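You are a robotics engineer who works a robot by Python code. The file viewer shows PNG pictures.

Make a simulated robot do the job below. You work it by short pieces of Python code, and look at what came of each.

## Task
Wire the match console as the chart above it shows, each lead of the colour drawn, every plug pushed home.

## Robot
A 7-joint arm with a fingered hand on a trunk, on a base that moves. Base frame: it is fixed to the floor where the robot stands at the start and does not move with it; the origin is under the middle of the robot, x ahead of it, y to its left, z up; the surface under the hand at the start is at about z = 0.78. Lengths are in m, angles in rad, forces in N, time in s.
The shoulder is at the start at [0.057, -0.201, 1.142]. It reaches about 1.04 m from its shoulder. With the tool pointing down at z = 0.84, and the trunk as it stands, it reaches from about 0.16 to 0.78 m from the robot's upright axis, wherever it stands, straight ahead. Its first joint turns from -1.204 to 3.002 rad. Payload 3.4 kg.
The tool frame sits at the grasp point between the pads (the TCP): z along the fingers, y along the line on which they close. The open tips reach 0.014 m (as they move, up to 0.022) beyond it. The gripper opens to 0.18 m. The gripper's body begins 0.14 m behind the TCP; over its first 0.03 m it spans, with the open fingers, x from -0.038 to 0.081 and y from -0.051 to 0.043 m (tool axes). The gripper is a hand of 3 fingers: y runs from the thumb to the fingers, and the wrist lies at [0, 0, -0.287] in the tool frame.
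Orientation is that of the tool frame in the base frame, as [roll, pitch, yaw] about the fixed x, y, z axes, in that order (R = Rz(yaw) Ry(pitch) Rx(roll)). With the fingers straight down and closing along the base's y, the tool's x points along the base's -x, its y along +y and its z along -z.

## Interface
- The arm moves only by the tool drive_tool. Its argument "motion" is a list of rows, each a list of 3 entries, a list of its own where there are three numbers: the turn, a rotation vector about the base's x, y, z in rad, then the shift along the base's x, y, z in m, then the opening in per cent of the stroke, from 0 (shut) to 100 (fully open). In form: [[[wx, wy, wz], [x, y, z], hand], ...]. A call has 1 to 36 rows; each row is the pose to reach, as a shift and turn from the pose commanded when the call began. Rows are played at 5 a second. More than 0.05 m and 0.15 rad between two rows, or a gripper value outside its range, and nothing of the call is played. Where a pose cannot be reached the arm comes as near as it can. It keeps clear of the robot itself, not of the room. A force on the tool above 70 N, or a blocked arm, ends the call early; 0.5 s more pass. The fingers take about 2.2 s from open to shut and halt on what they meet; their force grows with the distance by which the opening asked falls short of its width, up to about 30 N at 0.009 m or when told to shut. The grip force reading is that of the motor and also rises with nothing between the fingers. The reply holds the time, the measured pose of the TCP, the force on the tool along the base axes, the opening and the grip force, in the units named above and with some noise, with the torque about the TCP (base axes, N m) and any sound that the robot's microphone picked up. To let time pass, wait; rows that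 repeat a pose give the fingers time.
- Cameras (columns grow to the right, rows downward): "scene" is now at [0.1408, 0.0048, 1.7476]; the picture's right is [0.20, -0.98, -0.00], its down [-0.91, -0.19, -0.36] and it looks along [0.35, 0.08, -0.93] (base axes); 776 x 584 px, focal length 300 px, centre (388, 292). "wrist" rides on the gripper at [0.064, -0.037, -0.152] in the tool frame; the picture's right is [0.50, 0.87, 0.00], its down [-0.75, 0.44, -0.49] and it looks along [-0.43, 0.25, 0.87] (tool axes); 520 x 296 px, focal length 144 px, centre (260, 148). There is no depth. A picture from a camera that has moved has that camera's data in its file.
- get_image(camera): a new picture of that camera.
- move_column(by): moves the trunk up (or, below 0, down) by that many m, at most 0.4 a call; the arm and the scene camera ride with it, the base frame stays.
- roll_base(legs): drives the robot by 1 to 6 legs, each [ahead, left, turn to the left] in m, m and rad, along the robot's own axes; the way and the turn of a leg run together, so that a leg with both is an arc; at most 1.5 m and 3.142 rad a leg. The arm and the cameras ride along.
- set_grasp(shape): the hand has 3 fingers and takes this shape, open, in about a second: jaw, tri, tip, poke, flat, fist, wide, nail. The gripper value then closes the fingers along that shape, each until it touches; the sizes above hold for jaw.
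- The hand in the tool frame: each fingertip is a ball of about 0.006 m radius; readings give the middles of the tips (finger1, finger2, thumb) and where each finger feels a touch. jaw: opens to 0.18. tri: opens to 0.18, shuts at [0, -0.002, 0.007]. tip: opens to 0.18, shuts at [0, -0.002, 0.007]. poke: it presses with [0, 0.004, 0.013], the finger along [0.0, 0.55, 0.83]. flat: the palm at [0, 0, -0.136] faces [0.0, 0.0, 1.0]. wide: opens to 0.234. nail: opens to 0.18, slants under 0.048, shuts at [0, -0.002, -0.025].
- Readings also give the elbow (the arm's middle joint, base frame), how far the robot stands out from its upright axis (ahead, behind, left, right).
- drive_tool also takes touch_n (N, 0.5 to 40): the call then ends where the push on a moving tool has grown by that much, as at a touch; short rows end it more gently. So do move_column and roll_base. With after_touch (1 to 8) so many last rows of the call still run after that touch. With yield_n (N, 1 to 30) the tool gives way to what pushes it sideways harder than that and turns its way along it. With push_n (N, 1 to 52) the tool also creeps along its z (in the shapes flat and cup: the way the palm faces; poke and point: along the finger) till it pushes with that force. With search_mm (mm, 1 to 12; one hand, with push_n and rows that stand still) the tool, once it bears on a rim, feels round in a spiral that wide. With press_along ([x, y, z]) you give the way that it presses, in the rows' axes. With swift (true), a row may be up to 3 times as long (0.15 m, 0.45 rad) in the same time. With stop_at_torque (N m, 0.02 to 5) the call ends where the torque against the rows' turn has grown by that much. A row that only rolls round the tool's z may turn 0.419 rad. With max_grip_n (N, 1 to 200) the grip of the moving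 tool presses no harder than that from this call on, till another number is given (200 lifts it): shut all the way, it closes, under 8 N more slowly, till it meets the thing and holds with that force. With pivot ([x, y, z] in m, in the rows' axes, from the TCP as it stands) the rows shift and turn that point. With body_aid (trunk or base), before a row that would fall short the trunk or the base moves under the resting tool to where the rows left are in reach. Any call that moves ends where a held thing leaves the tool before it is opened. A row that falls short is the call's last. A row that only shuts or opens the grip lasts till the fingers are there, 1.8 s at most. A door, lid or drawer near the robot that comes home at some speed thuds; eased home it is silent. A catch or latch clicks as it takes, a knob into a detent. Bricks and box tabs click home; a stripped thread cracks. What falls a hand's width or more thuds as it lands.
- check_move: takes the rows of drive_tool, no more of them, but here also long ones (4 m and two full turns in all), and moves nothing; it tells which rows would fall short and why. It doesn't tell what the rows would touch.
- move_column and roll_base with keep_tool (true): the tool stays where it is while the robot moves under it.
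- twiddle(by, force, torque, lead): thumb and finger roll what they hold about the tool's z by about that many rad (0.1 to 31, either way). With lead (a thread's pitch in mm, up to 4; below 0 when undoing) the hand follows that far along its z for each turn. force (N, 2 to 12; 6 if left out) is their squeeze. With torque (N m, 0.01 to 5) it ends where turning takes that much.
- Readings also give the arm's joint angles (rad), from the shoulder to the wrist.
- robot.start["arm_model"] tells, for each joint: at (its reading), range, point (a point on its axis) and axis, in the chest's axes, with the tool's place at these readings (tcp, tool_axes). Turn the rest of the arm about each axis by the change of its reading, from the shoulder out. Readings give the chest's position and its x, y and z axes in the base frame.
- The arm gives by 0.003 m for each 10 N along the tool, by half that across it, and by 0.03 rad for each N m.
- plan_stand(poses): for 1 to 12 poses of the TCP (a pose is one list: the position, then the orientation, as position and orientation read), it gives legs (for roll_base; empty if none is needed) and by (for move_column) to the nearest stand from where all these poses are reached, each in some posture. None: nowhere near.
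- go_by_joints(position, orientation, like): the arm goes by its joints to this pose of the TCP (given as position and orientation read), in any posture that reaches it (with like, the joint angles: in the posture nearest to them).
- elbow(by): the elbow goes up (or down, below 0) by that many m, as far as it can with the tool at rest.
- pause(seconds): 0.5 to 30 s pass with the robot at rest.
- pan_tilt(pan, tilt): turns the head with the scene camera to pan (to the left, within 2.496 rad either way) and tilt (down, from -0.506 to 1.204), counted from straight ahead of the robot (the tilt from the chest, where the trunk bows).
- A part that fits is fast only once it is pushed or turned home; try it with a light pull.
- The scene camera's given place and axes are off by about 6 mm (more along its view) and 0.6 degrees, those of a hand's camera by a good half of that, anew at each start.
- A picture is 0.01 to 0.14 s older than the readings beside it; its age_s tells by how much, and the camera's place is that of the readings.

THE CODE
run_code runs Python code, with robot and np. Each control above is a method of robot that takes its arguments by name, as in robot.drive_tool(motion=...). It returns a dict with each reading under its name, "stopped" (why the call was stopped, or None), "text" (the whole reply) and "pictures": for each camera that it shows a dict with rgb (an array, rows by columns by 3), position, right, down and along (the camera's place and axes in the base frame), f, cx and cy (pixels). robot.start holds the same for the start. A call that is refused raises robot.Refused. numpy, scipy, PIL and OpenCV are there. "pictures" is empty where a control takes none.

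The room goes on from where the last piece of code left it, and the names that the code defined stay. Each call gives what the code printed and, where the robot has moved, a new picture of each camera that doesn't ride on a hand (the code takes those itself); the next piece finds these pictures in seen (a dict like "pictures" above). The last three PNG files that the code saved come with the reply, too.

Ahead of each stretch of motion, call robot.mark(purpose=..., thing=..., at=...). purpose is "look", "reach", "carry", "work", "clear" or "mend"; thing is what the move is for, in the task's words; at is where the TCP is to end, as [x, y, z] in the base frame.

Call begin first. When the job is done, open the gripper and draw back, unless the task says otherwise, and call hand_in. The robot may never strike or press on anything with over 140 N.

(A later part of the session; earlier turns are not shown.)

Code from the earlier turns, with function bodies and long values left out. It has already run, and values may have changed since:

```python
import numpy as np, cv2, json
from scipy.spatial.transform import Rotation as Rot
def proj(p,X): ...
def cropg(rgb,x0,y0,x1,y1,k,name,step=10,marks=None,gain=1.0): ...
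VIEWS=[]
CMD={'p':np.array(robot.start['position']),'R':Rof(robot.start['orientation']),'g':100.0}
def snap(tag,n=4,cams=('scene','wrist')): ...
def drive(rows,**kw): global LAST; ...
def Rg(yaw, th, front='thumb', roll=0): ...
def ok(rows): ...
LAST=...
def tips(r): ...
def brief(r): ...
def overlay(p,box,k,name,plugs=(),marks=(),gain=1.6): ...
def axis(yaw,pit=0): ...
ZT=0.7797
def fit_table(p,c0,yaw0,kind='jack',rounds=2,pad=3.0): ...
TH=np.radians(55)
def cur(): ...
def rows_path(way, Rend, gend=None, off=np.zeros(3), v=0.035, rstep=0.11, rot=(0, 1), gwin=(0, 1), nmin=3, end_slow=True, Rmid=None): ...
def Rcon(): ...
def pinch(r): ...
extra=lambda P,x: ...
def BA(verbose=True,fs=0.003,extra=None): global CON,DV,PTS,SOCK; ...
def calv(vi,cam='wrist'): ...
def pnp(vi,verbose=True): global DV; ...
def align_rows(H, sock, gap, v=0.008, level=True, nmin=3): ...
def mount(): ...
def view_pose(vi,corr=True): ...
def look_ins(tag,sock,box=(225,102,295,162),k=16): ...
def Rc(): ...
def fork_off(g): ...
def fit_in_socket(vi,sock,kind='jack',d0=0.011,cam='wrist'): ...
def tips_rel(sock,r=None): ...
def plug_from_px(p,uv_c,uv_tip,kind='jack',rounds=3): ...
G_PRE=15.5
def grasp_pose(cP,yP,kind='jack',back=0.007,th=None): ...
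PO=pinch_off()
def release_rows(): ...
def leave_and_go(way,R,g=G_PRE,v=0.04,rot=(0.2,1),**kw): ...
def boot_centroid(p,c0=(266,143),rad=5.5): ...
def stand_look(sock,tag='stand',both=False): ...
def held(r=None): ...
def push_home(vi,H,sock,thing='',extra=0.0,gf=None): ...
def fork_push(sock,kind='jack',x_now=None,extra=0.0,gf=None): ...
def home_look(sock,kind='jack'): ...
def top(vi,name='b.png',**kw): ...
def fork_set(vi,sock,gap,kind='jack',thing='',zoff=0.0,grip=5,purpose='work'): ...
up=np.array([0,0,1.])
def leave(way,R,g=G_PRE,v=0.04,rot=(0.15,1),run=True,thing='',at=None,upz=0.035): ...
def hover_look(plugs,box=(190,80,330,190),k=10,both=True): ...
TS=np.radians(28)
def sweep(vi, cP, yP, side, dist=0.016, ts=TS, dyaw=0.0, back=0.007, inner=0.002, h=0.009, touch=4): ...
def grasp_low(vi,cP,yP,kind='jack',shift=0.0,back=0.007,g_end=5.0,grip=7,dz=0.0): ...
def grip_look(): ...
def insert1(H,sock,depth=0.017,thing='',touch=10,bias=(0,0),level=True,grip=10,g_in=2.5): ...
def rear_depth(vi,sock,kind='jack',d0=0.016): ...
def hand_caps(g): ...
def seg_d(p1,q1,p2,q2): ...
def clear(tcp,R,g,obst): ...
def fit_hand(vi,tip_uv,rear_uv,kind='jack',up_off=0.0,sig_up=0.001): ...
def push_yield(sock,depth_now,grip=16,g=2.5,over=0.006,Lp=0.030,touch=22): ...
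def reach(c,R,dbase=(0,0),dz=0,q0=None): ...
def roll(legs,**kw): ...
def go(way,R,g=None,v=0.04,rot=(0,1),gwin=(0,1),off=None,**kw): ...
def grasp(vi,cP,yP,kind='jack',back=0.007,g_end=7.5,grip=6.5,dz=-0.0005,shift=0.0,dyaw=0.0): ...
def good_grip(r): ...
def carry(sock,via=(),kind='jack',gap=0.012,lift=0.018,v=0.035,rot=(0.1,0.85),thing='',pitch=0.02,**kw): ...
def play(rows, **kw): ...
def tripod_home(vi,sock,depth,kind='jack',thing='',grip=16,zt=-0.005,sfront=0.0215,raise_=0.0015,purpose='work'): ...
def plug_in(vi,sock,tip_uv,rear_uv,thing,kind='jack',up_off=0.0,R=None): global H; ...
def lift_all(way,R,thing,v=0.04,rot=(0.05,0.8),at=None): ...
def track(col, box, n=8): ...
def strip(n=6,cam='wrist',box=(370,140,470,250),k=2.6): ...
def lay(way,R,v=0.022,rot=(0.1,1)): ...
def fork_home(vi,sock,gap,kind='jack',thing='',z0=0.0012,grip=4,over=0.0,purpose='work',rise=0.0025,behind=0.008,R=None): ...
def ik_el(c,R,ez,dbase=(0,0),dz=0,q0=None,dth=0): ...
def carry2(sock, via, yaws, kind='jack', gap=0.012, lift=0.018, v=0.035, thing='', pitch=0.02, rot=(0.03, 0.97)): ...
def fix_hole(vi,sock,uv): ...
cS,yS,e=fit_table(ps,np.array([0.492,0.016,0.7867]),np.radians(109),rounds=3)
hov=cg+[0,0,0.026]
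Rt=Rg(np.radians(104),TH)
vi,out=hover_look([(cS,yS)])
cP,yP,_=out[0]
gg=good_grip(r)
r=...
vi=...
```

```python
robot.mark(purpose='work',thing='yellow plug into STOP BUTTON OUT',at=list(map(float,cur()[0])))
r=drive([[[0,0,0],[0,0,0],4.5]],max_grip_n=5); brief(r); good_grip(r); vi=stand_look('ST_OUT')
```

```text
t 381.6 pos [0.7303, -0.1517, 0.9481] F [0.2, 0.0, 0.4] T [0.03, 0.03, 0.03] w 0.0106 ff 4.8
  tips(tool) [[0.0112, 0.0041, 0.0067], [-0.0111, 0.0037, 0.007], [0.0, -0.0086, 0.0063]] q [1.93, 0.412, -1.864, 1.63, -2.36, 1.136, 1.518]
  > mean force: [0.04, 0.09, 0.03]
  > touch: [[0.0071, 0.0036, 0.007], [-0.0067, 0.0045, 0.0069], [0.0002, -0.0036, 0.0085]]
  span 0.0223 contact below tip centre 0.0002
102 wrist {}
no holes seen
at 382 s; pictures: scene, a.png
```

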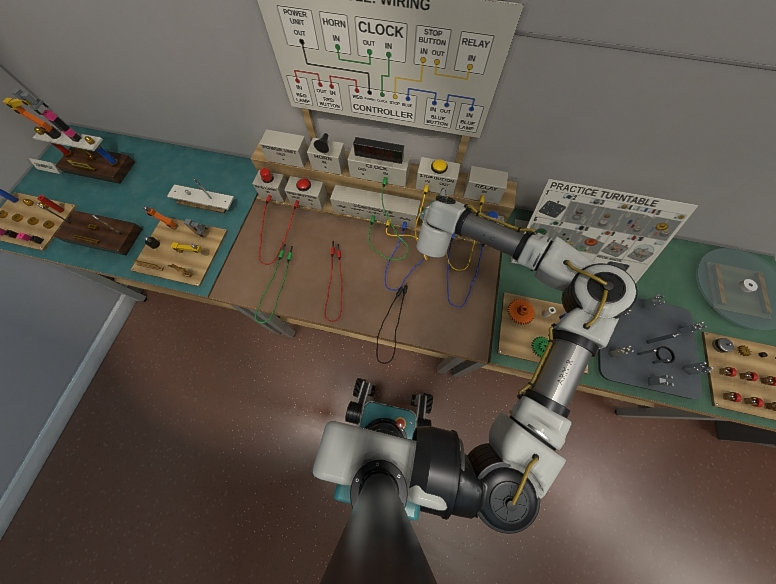

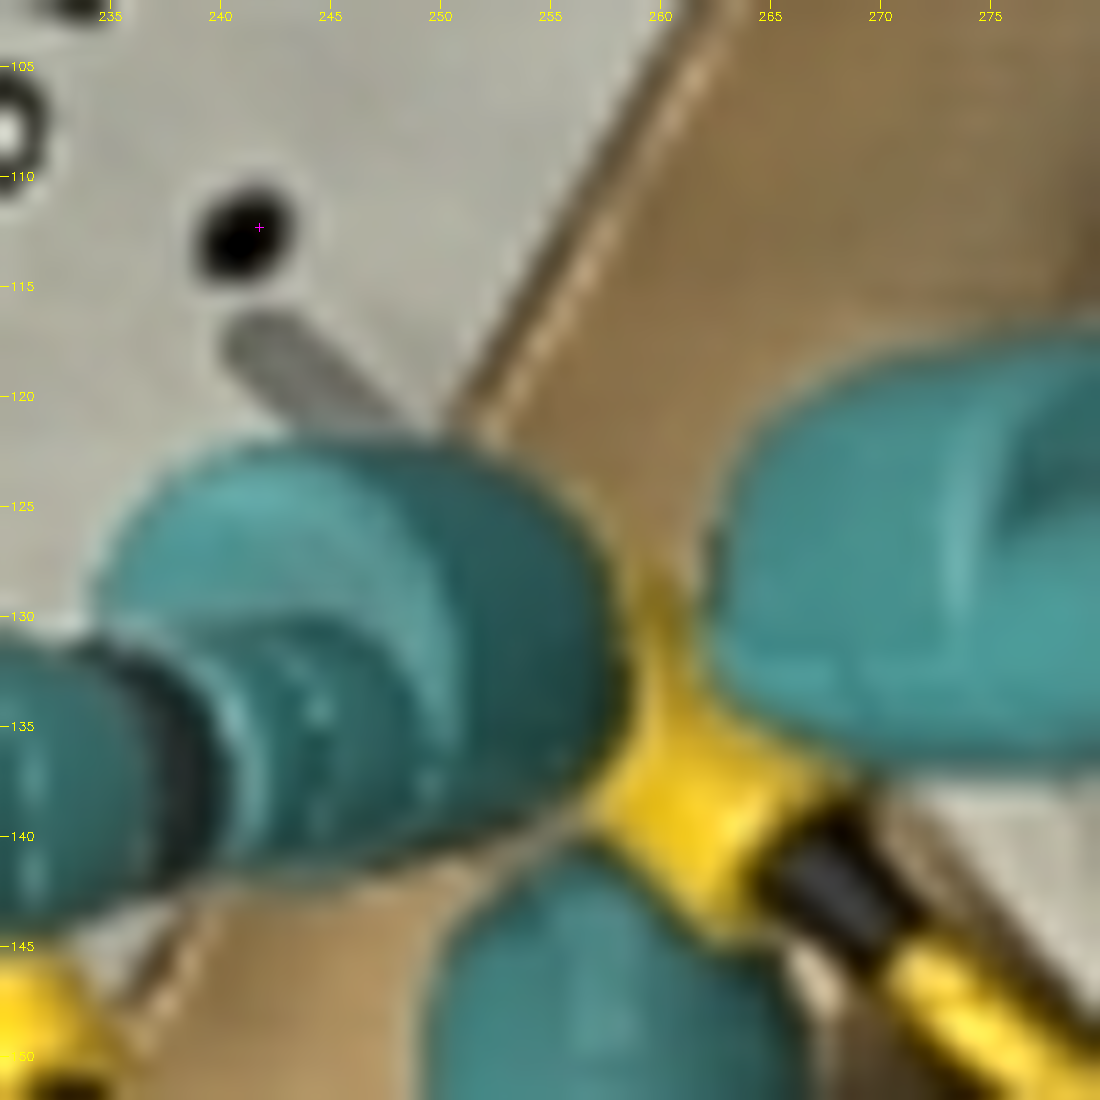

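```python
fix_hole(vi,'ST_OUT',(241.1,112.7))
H=fit_hand(vi,(242.0,117.7),(266.4,141.0))
overlay(calv(vi),(230,102,280,152),22,'a.png',[(H['c'],H['a'],'jack')])
print(np.round(Rc().T@(H['tip']-SOCK['ST_OUT'])*1000,1))
```

```text
hole off by [-0.69  0.38] px
yaw-con 1.8 pitch 8.8 pinch from front 0.0208 res [ 0.7  0.6  0.3  0.7 -0.  -0.   0.1 -0.5  0.5]
[-10.6   1.7   4.9]
at 382 s; pictures: a.png
```

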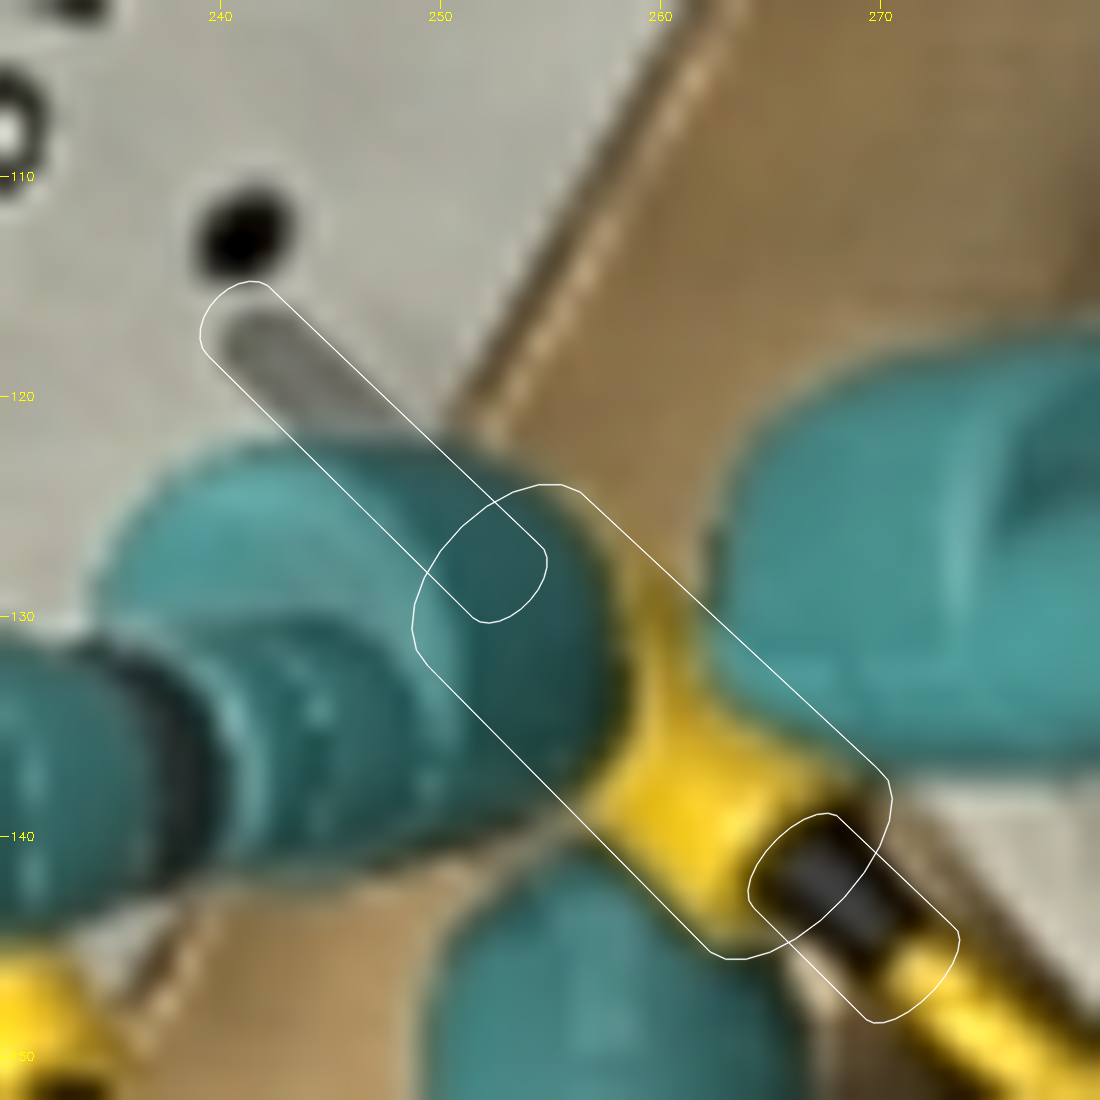

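```python
def plug_in2(vi,H,sock,thing,g_in=5,R=None):
    res=insert1(H,sock,thing=thing,depth=0.0145,touch=8,grip=8,g_in=g_in)
    if res is None: return vi
    vi,e2=res
    if e2[0]>0.007 and held():
        fork_home(vi,sock,0.030-e2[0]+0.002,thing=thing,R=R); vi=home_look(sock); top(vi)
    else:
        v=snap('chk',4); vi=len(VIEWS)-1; pnp(vi,False); cropg(calv(vi)['rgb'],230,102,280,152,22,'a.png',gain=1.6,step=5,marks=[proj(calv(vi),SOCK[sock])])
    return len(VIEWS)-1
vi=plug_in2(vi,H,'ST_OUT','yellow plug into STOP BUTTON OUT',g_in=2.7,R=Rg(CON[0],TH))
```

```text
tip - socket [-10.6   1.7   4.9]
t 384.0 pos [0.7506, -0.1503, 0.9532] F [-5.0, -2.1, 1.0] T [-0.04, 0.06, -0.04] w 0.0099 ff 7.4
  tips(tool) [[0.0122, 0.0057, 0.0071], [-0.0106, 0.0059, 0.0067], [0.0003, -0.0043, 0.0049]] q [1.922, 0.358, -1.813, 1.403, -2.119, 1.124, 1.286]
  > touch: [[0.0073, 0.0059, 0.0064], [-0.0067, 0.0056, 0.0064], [0.0001, -0.0022, 0.0082]]
no holes seen
tip now [10.9  1.3  4.4]
t 386.6 pos [0.7352, -0.1523, 0.9496] F [-4.0, 0.1, 2.5] T [0.02, 0.02, -0.02] w 0.0044 ff 3.6
  tips(tool) [[0.0073, 0.0025, 0.0063], [-0.0057, 0.0031, 0.0072], [-0.0002, -0.0048, 0.0064]] q [1.92, 0.407, -1.859, 1.592, -2.335, 1.115, 1.485]
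  > touch: [[0.0049, 0.0028, 0.0095], [-0.0031, 0.0034, 0.008], [0.0, -0.0027, 0.0075]]
[[-56.1, -7.7, 2.3], [-55.7, 5.3, 1.3], [-51.8, -0.2, 8.2]]
t 388.6 pos [0.7584, -0.1518, 0.9549] F [-17.3, 0.8, 1.3] T [0.01, 0.22, 0.0] w 0.0049 ff 3.7
  tips(tool) [[0.0081, 0.0061, 0.0073], [-0.0069, 0.0061, 0.0073], [-0.0003, -0.0038, 0.0056]] q [1.901, 0.384, -1.852, 1.518, -2.365, 1.086, 1.464]
  > touch: [[0.0069, 0.006, 0.0141], [-0.0059, 0.0066, 0.0139], [-0.0008, 0.0011, 0.0086]]
  > heard: snap
[[-33.9, -7.5, 4.2], [-33.8, 7.5, 4.1], [-29.9, 0.9, 13.3]] SNAP
no holes seen
fork by picture [-33.3   1.3   3.7]
at 389 s; pictures: scene, a.png, b.png
```

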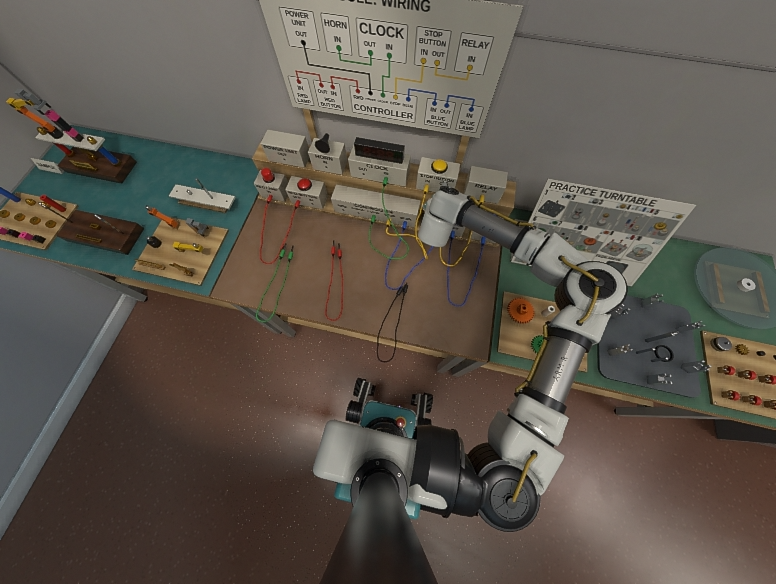

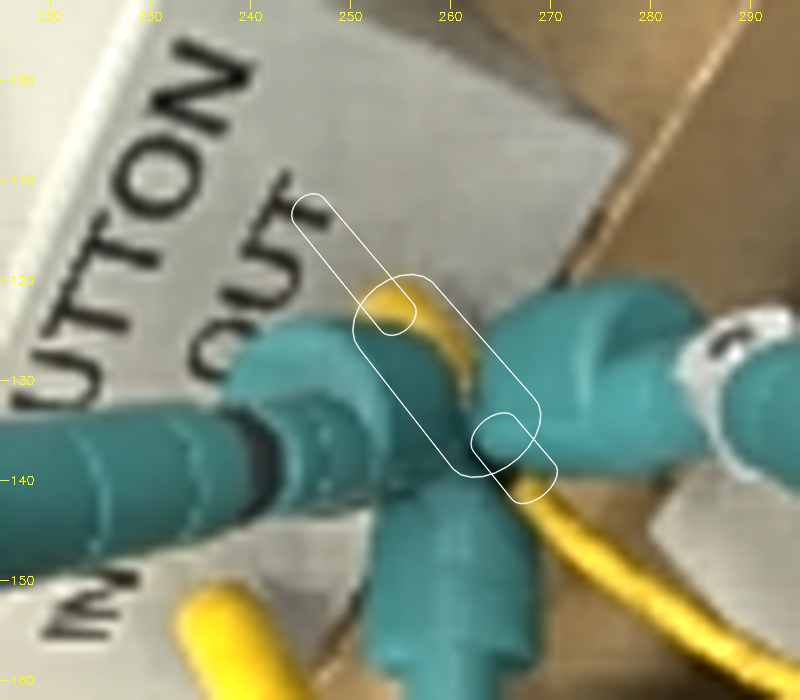

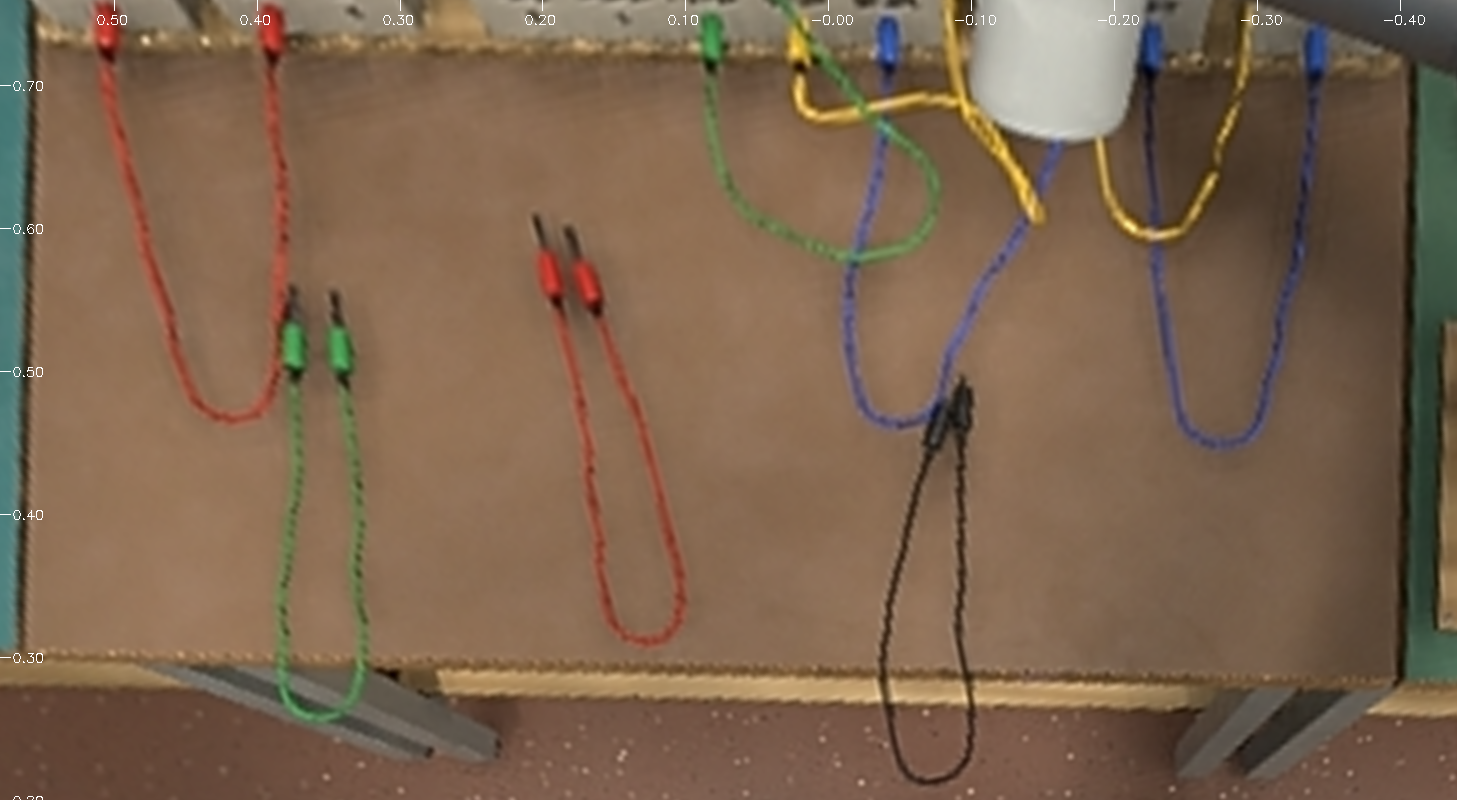

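```python
ps=calv(vi,'scene')
cRa,yRa,e=fit_table(ps,np.array([0.568,0.194,0.7867]),np.radians(12),rounds=3); print(cRa,np.degrees(yRa),e)
cRb,yRb,e=fit_table(ps,np.array([0.561,0.169,0.7867]),np.radians(17),rounds=3); print(cRb,np.degrees(yRb),e)
Rs=Rg(yRa,TS); a=axis(yRa); l=np.cross(up,a)
cf=cRa-0.0225*a+l*0.0045; cf[2]=ZT+0.034
hov=cf+Rs@(PO-fork_off(G_PRE))
r=leave([[0.66,-0.135,0.985],[0.565,-0.105,0.925]],Rs,thing='second red lead, first plug',at=hov,upz=0.03)
if r is not None and r['stopped'] is None:
    r=roll([[-0.002,0.30,0]])
    if r['stopped'] is None:
        r=go([hov+[0.002,0,0.03],hov],Rs,G_PRE,v=0.03)
        vi,out=hover_look([(cRa,yRa),(cRb,yRb)]); top(vi)
```

```text
[0.5671 0.194  0.7867] 13.65290659481751 5.802969426646829
[0.5601 0.1681 0.7867] 17.806593035569144 4.315688320591293
t 391.2 pos [0.5687, -0.1053, 0.9328] F [0.9, -0.1, 0.5] T [-0.04, 0.0, -0.02] w 0.0283 ff 0.0
  tips(tool) [[0.0178, 0.0102, 0.0065], [-0.0185, 0.0101, 0.0076], [0.0001, -0.0197, 0.0078]] q [1.97, 0.476, -1.772, 1.763, -1.787, 1.206, 1.114]
t 393.9 pos [0.5684, 0.1947, 0.9341] F [0.3, -0.6, 0.5] T [-0.01, -0.03, -0.01] w 0.0283 ff 0.1
  tips(tool) [[0.0178, 0.0102, 0.0065], [-0.0185, 0.0101, 0.0076], [0.0001, -0.0197, 0.0078]] q [1.97, 0.476, -1.77, 1.763, -1.787, 1.206, 1.114]
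  base [-0.05, 0.1714, -0.007]
t 395.6 pos [0.5494, 0.1932, 0.8251] F [-0.4, 0.1, -0.6] T [0.01, 0.01, 0.02] w 0.0283 ff 0.0
  tips(tool) [[0.0178, 0.0102, 0.0065], [-0.0185, 0.0101, 0.0076], [0.0001, -0.0197, 0.0078]] q [1.829, 0.447, -1.861, 1.805, -1.977, 1.131, 1.251]
105 wrist {'RB_IN': [0.8, -0.3], 'C_RED': [0.8, 0.0]}
pnp [ 0.5098 -0.2008 -0.3634  0.0548 -0.7925  1.3773]
[0.5662 0.1936 0.7867] 14.45795125299765 7.019454777788382
[0.56   0.1679 0.7867] 18.587586616612437 9.20678474751105
at 396 s; pictures: scene, a.png, b.png
```

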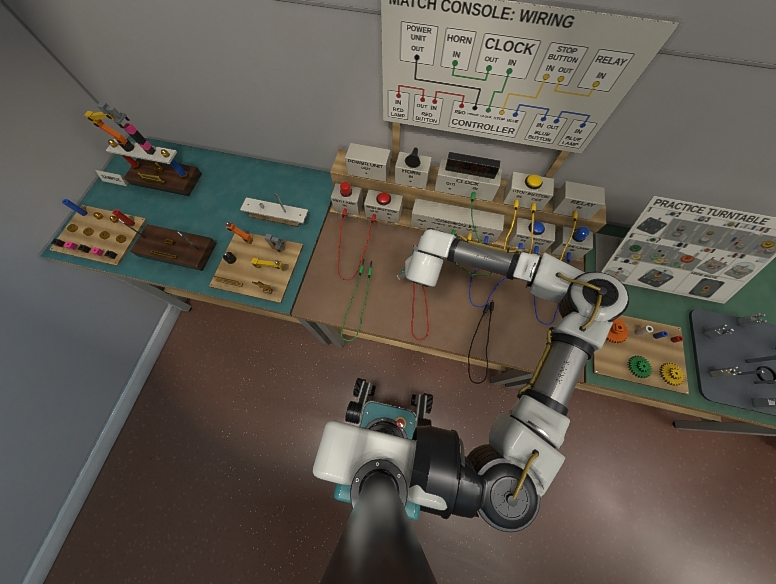

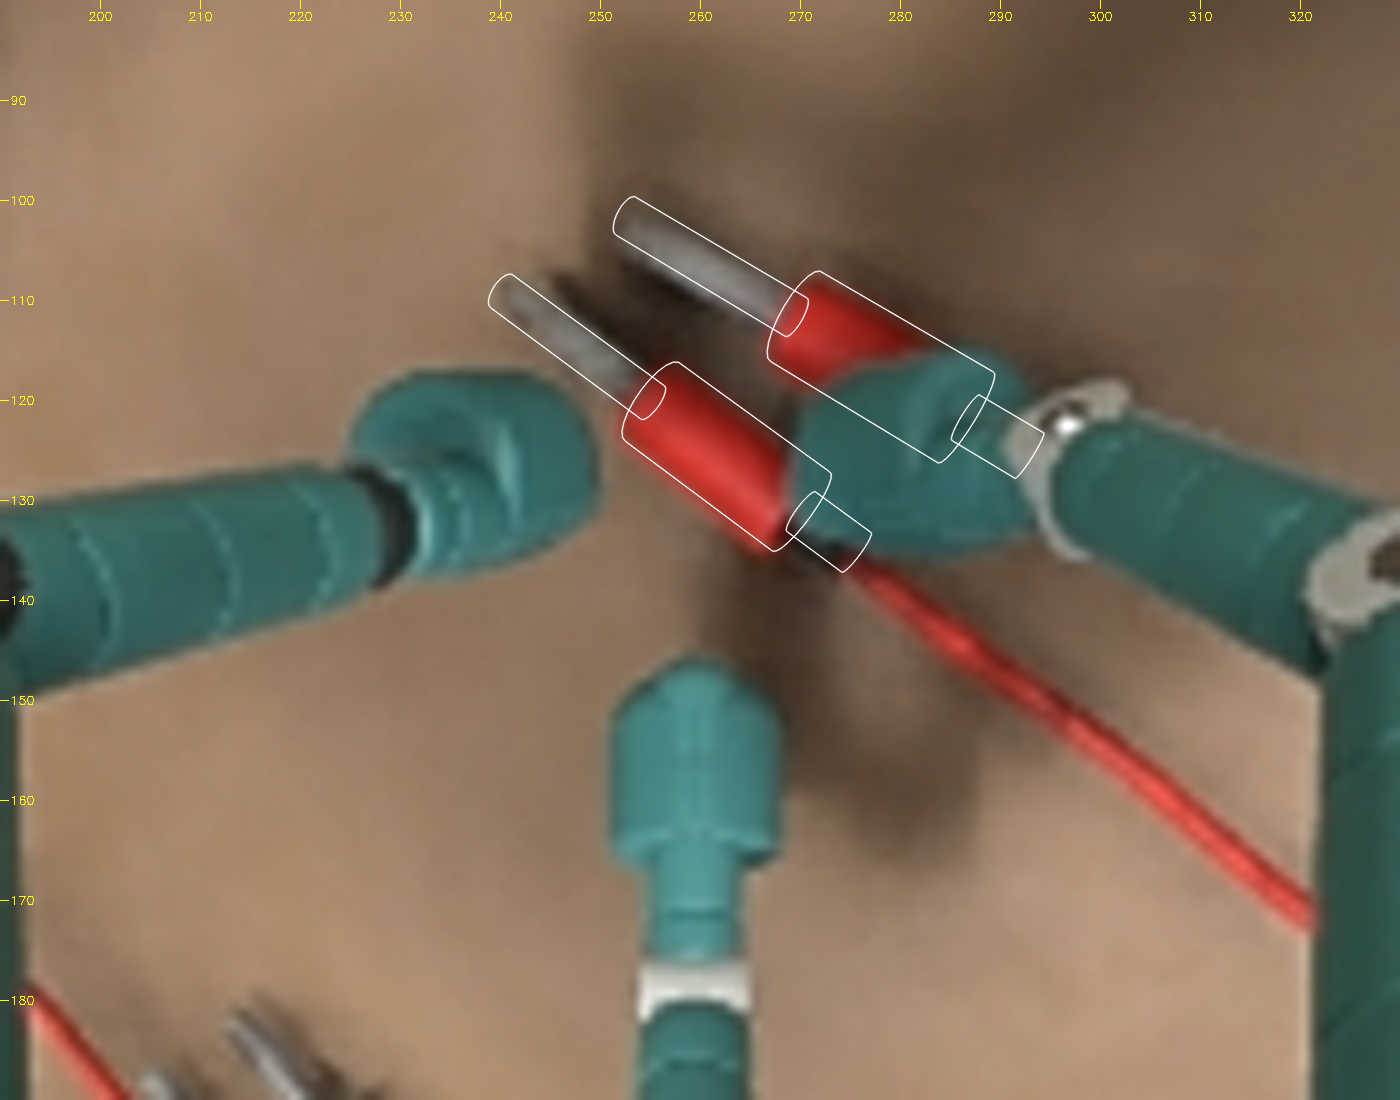

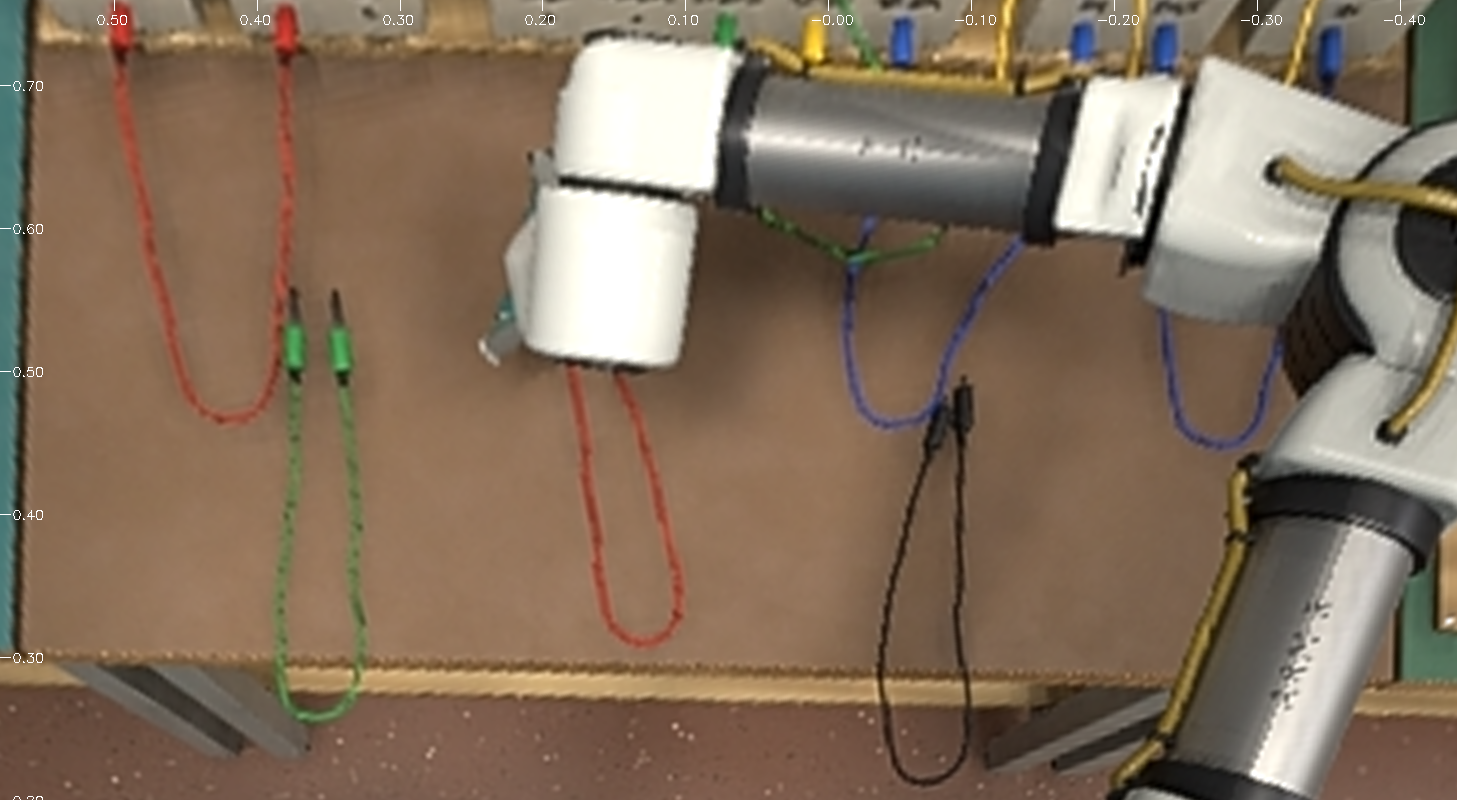

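```python
cP,yP,_=out[0]
cN=sweep(vi,cP,yP,-1,dist=0.024,back=0.0215,inner=0.007,h=0.0095,dyaw=0.0)
cN=cP+np.cross(up,axis(yP))*0.023
vi,out=hover_look([(cN,yP),out[1][:2]],both=False)
```

```text
t 398.4 pos [0.5358, 0.2187, 0.8028] F [0.6, 0.6, 0.7] T [-0.01, 0.0, 0.03] w 0.0285 ff 0.0
  tips(tool) [[0.0178, 0.0102, 0.0065], [-0.0185, 0.0101, 0.0076], [0.0001, -0.0197, 0.0078]] q [1.684, 0.394, -1.95, 2.115, -2.775, 1.326, 1.792]
 tips z [11.  10.5 34.7]
106 wrist {'RB_IN': [-0.7, 1.9], 'C_RED': [0.4, 1.8], 'PWR': [-0.6, 1.9]}
pnp [ 0.9158  0.356  -0.2897 -1.4688  2.9235 -0.0422]
[0.5609 0.2142 0.7867] 12.226679658900634 6.799767597019839
[0.5606 0.1644 0.7867] 20.427890745171524 5.241517046474115
at 399 s; pictures: scene, a.png
```

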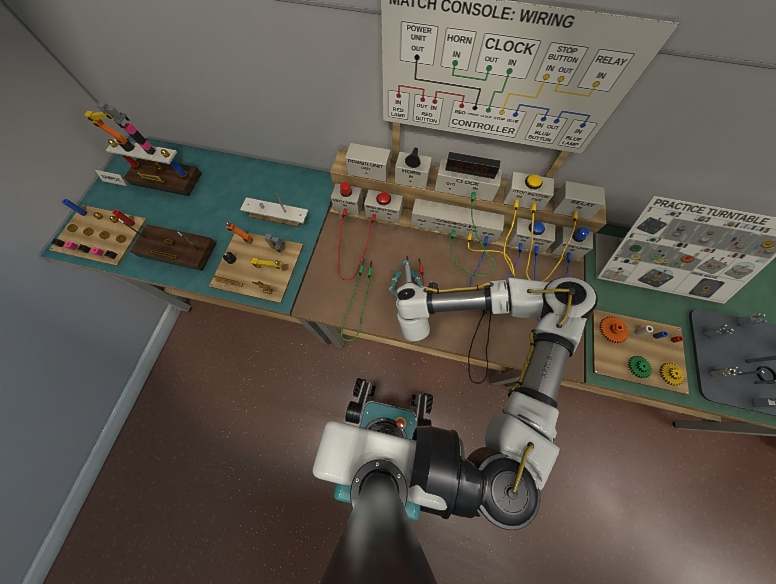

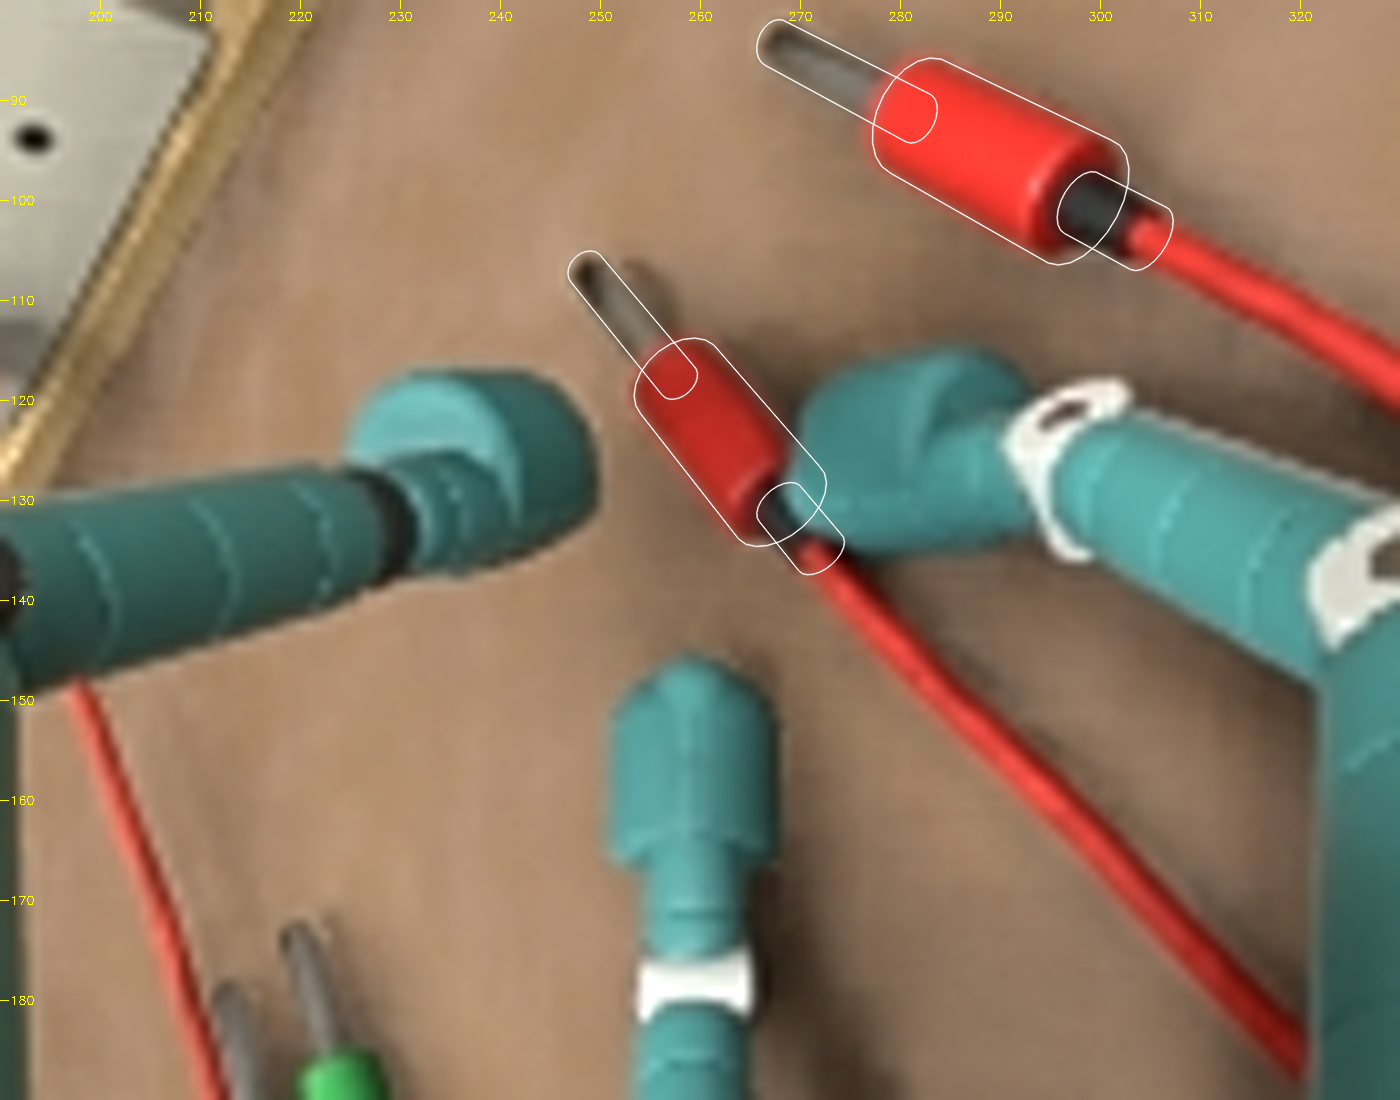

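```python
def grasp_low(vi,cP,yP,kind='jack',shift=0.0,back=0.007,g_end=6.8,grip=6.2,dz=-0.0005,dyaw=0.0):
    c,_=grasp_pose(cP,yP,kind,back); Rt=Rg(yP+dyaw,TH); c=c+np.cross(up,axis(yP))*shift+up*dz; pt,Rv=view_pose(vi)
    w=Rot.from_matrix(Rt@Rv.T).as_rotvec(); d=(c-Rt@PO)-pt; g0=CMD['g']; dxy=d*[1,1,0]; z1=min(0,d[2]+0.003); da=axis(yP)*(dxy@axis(yP))
    rows=[[w*0.5,dxy-da*0.7+up*z1*0.5,g0],[w,dxy+up*z1,g0],[w,d+up*0.001,12.5],[w,d,10.0],[w,d,g_end],[w,d,g_end]]
    if not ok(rows): return None
    r=drive(rows,max_grip_n=grip); brief(r); print(' tips z',np.round((tips(r)[:,2]-ZT)*1000,1)); return r
cP,yP,_=out[0]
r=grasp_low(vi,cP,yP,shift=0.001,g_end=6.5); gg=good_grip(r); print(gg)
if gg:
    r=carry2('RB_IN',[[0.59,0.255,0.835]],[(0.45,17),(0.8,12)],thing='red lead to RED BUTTON IN',lift=0.018,v=0.03)
    if r is not None and held(r): good_grip(r); vi=stand_look('RB_IN',both=True); top(vi)
else: grip_look()
```

```text
t 400.8 pos [0.5519, 0.2139, 0.7971] F [-0.3, -0.1, -0.2] T [0.0, -0.04, 0.01] w 0.0169 ff 6.3
  tips(tool) [[0.0119, 0.0045, 0.0062], [-0.0111, 0.0042, 0.0062], [-0.0003, -0.0093, 0.0049]] q [1.665, 0.389, -1.939, 2.065, -2.777, 1.33, 1.796]
  > mean force: [0.09, 0.17, 0.26]
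  > touch: [[0.007, 0.005, 0.0064], [-0.007, 0.0038, 0.0055], [-0.0002, -0.0034, 0.008]]
 tips z [10.1 10.4 22.2]
  span 0.0230 contact below tip centre -0.0001
True
rows 10
t 403.4 pos [0.6649, 0.3213, 0.8233] F [-0.2, -0.3, -0.1] T [0.01, 0.0, 0.0] w 0.0166 ff 6.1
  tips(tool) [[0.0119, 0.0045, 0.0062], [-0.0111, 0.0042, 0.0062], [-0.0003, -0.0093, 0.0049]] q [1.641, 0.01, -1.812, 1.456, -2.601, 1.351, 1.721]
  > touch: [[0.0068, 0.0049, 0.0059], [-0.0067, 0.0038, 0.0063], [0.0007, -0.0038, 0.0082]]
  span 0.0230 contact below tip centre -0.0001
107 wrist {'RB_IN': [1.3, 1.5], 'C_RED': [1.4, 1.7], 'PWR': [1.8, 2.2]}
pnp [ 0.8054 -0.5252  0.6066  1.3183  4.17    2.3245]
at 403 s; pictures: scene, a.png, b.png
```

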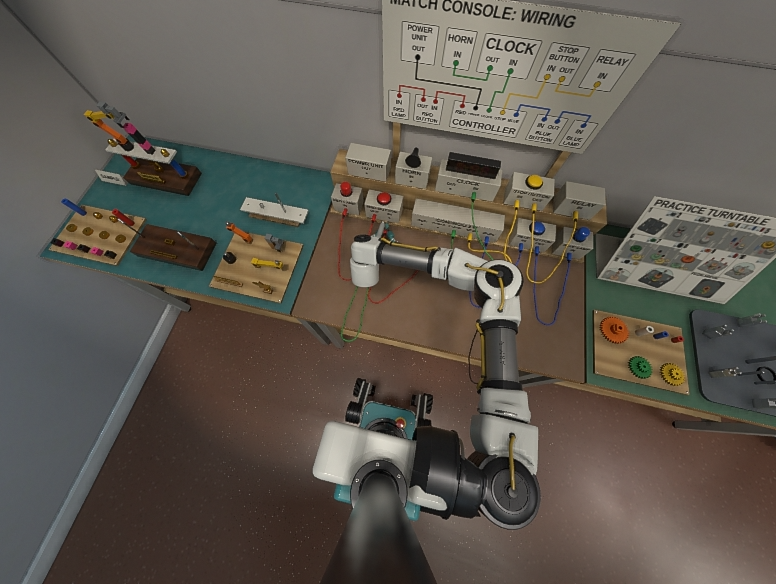

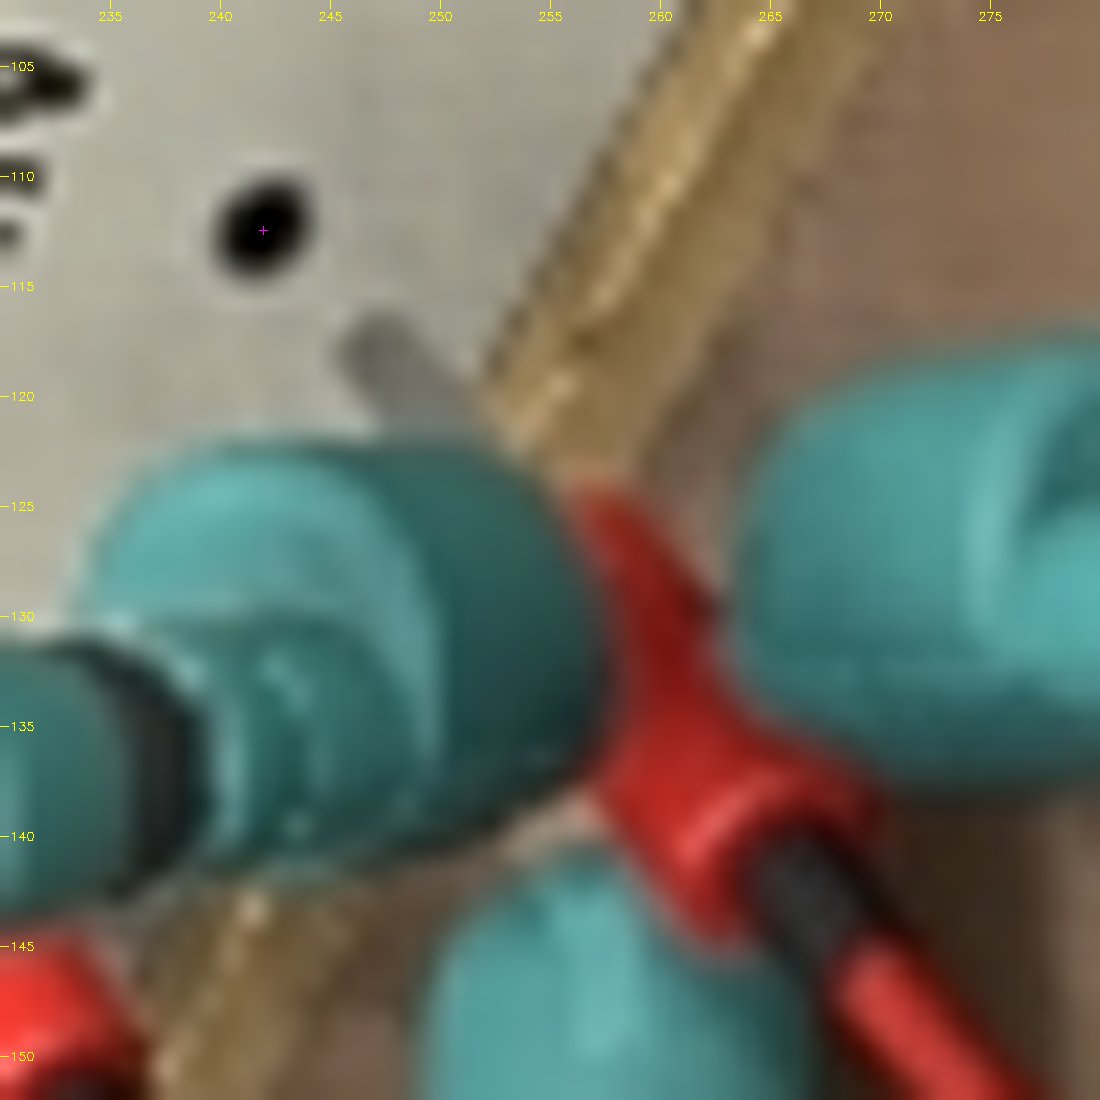

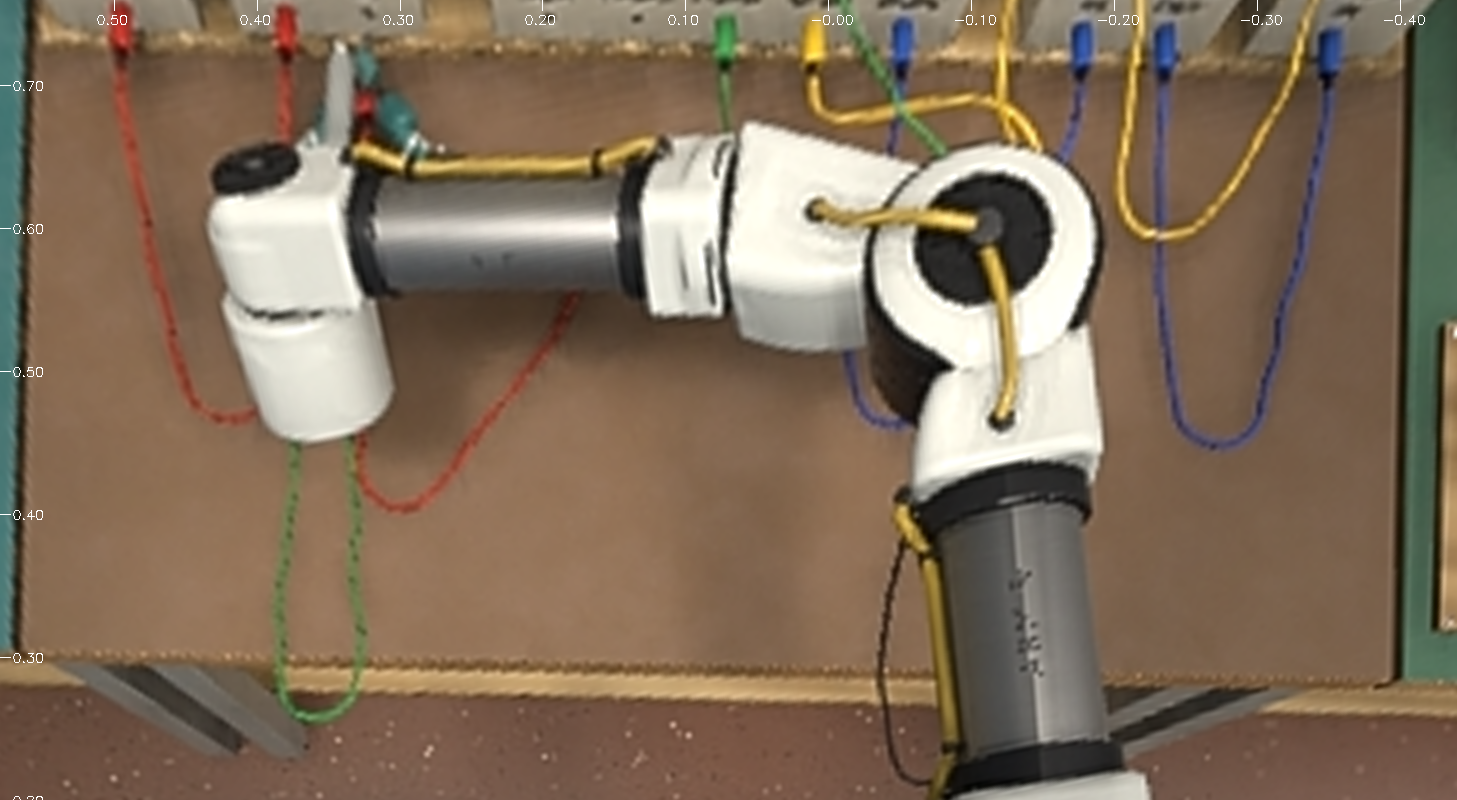

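```python
vi=plug_in(vi,'RB_IN',(247.3,118.2),(265.3,141.7),'red plug into RED BUTTON IN')
```

```text
yaw-con -0.5 pitch -2.0 pinch from front 0.0209 res [-0.1 -0.  -0.1 -0.3 -0.  -0.  -0.   0.1 -0. ]
tip - socket [-12.3   0.2  -2.1]
t 405.6 pos [0.688, 0.3203, 0.8247] F [-6.5, -0.3, 1.7] T [0.01, 0.04, -0.05] w 0.0171 ff 8.0
  tips(tool) [[0.0103, 0.0062, 0.0062], [-0.011, 0.0047, 0.006], [-0.0002, -0.0074, 0.004]] q [1.632, 0.005, -1.815, 1.396, -2.634, 1.299, 1.702]
  > touch: [[0.0071, 0.0059, 0.0067], [-0.0069, 0.0054, 0.0052], [-0.0003, -0.0032, 0.0073]]
tip now [11.7  0.3  0. ]
t 408.5 pos [0.6716, 0.3203, 0.8258] F [-2.8, -0.1, 0.9] T [-0.03, -0.01, -0.03] w 0.0038 ff 3.4
  tips(tool) [[0.0078, 0.0045, 0.0076], [-0.0082, 0.0044, 0.0078], [0.0002, -0.0047, 0.0059]] q [1.634, 0.012, -1.819, 1.459, -2.644, 1.346, 1.731]
  > touch: [[0.0031, 0.0038, 0.0081], [-0.0034, 0.0035, 0.0077], [-0.0001, -0.0046, 0.0113]]
[[-54.7, -7.3, 1.1], [-54.6, 8.7, 1.2], [-51.3, 0.3, 9.9]]
t 410.5 pos [0.692, 0.3192, 0.8281] F [-17.2, -1.7, 2.6] T [-0.01, 0.2, -0.02] w 0.0046 ff 4.1
  tips(tool) [[0.008, 0.0049, 0.007], [-0.0071, 0.0053, 0.0068], [-0.0009, -0.0015, 0.0045]] q [1.628, 0.009, -1.806, 1.382, -2.634, 1.292, 1.682]
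  > touch: [[0.0061, 0.0058, 0.0118], [-0.005, 0.0064, 0.0128], [0.0001, 0.0001, 0.0093]]
  > heard: snap
[[-35.0, -8.2, 3.5], [-35.5, 6.9, 3.2], [-33.8, 0.7, 10.2]] SNAP
fork by picture [-34.6  -1.1   3. ]
at 411 s; pictures: scene, a.png, b.png
```

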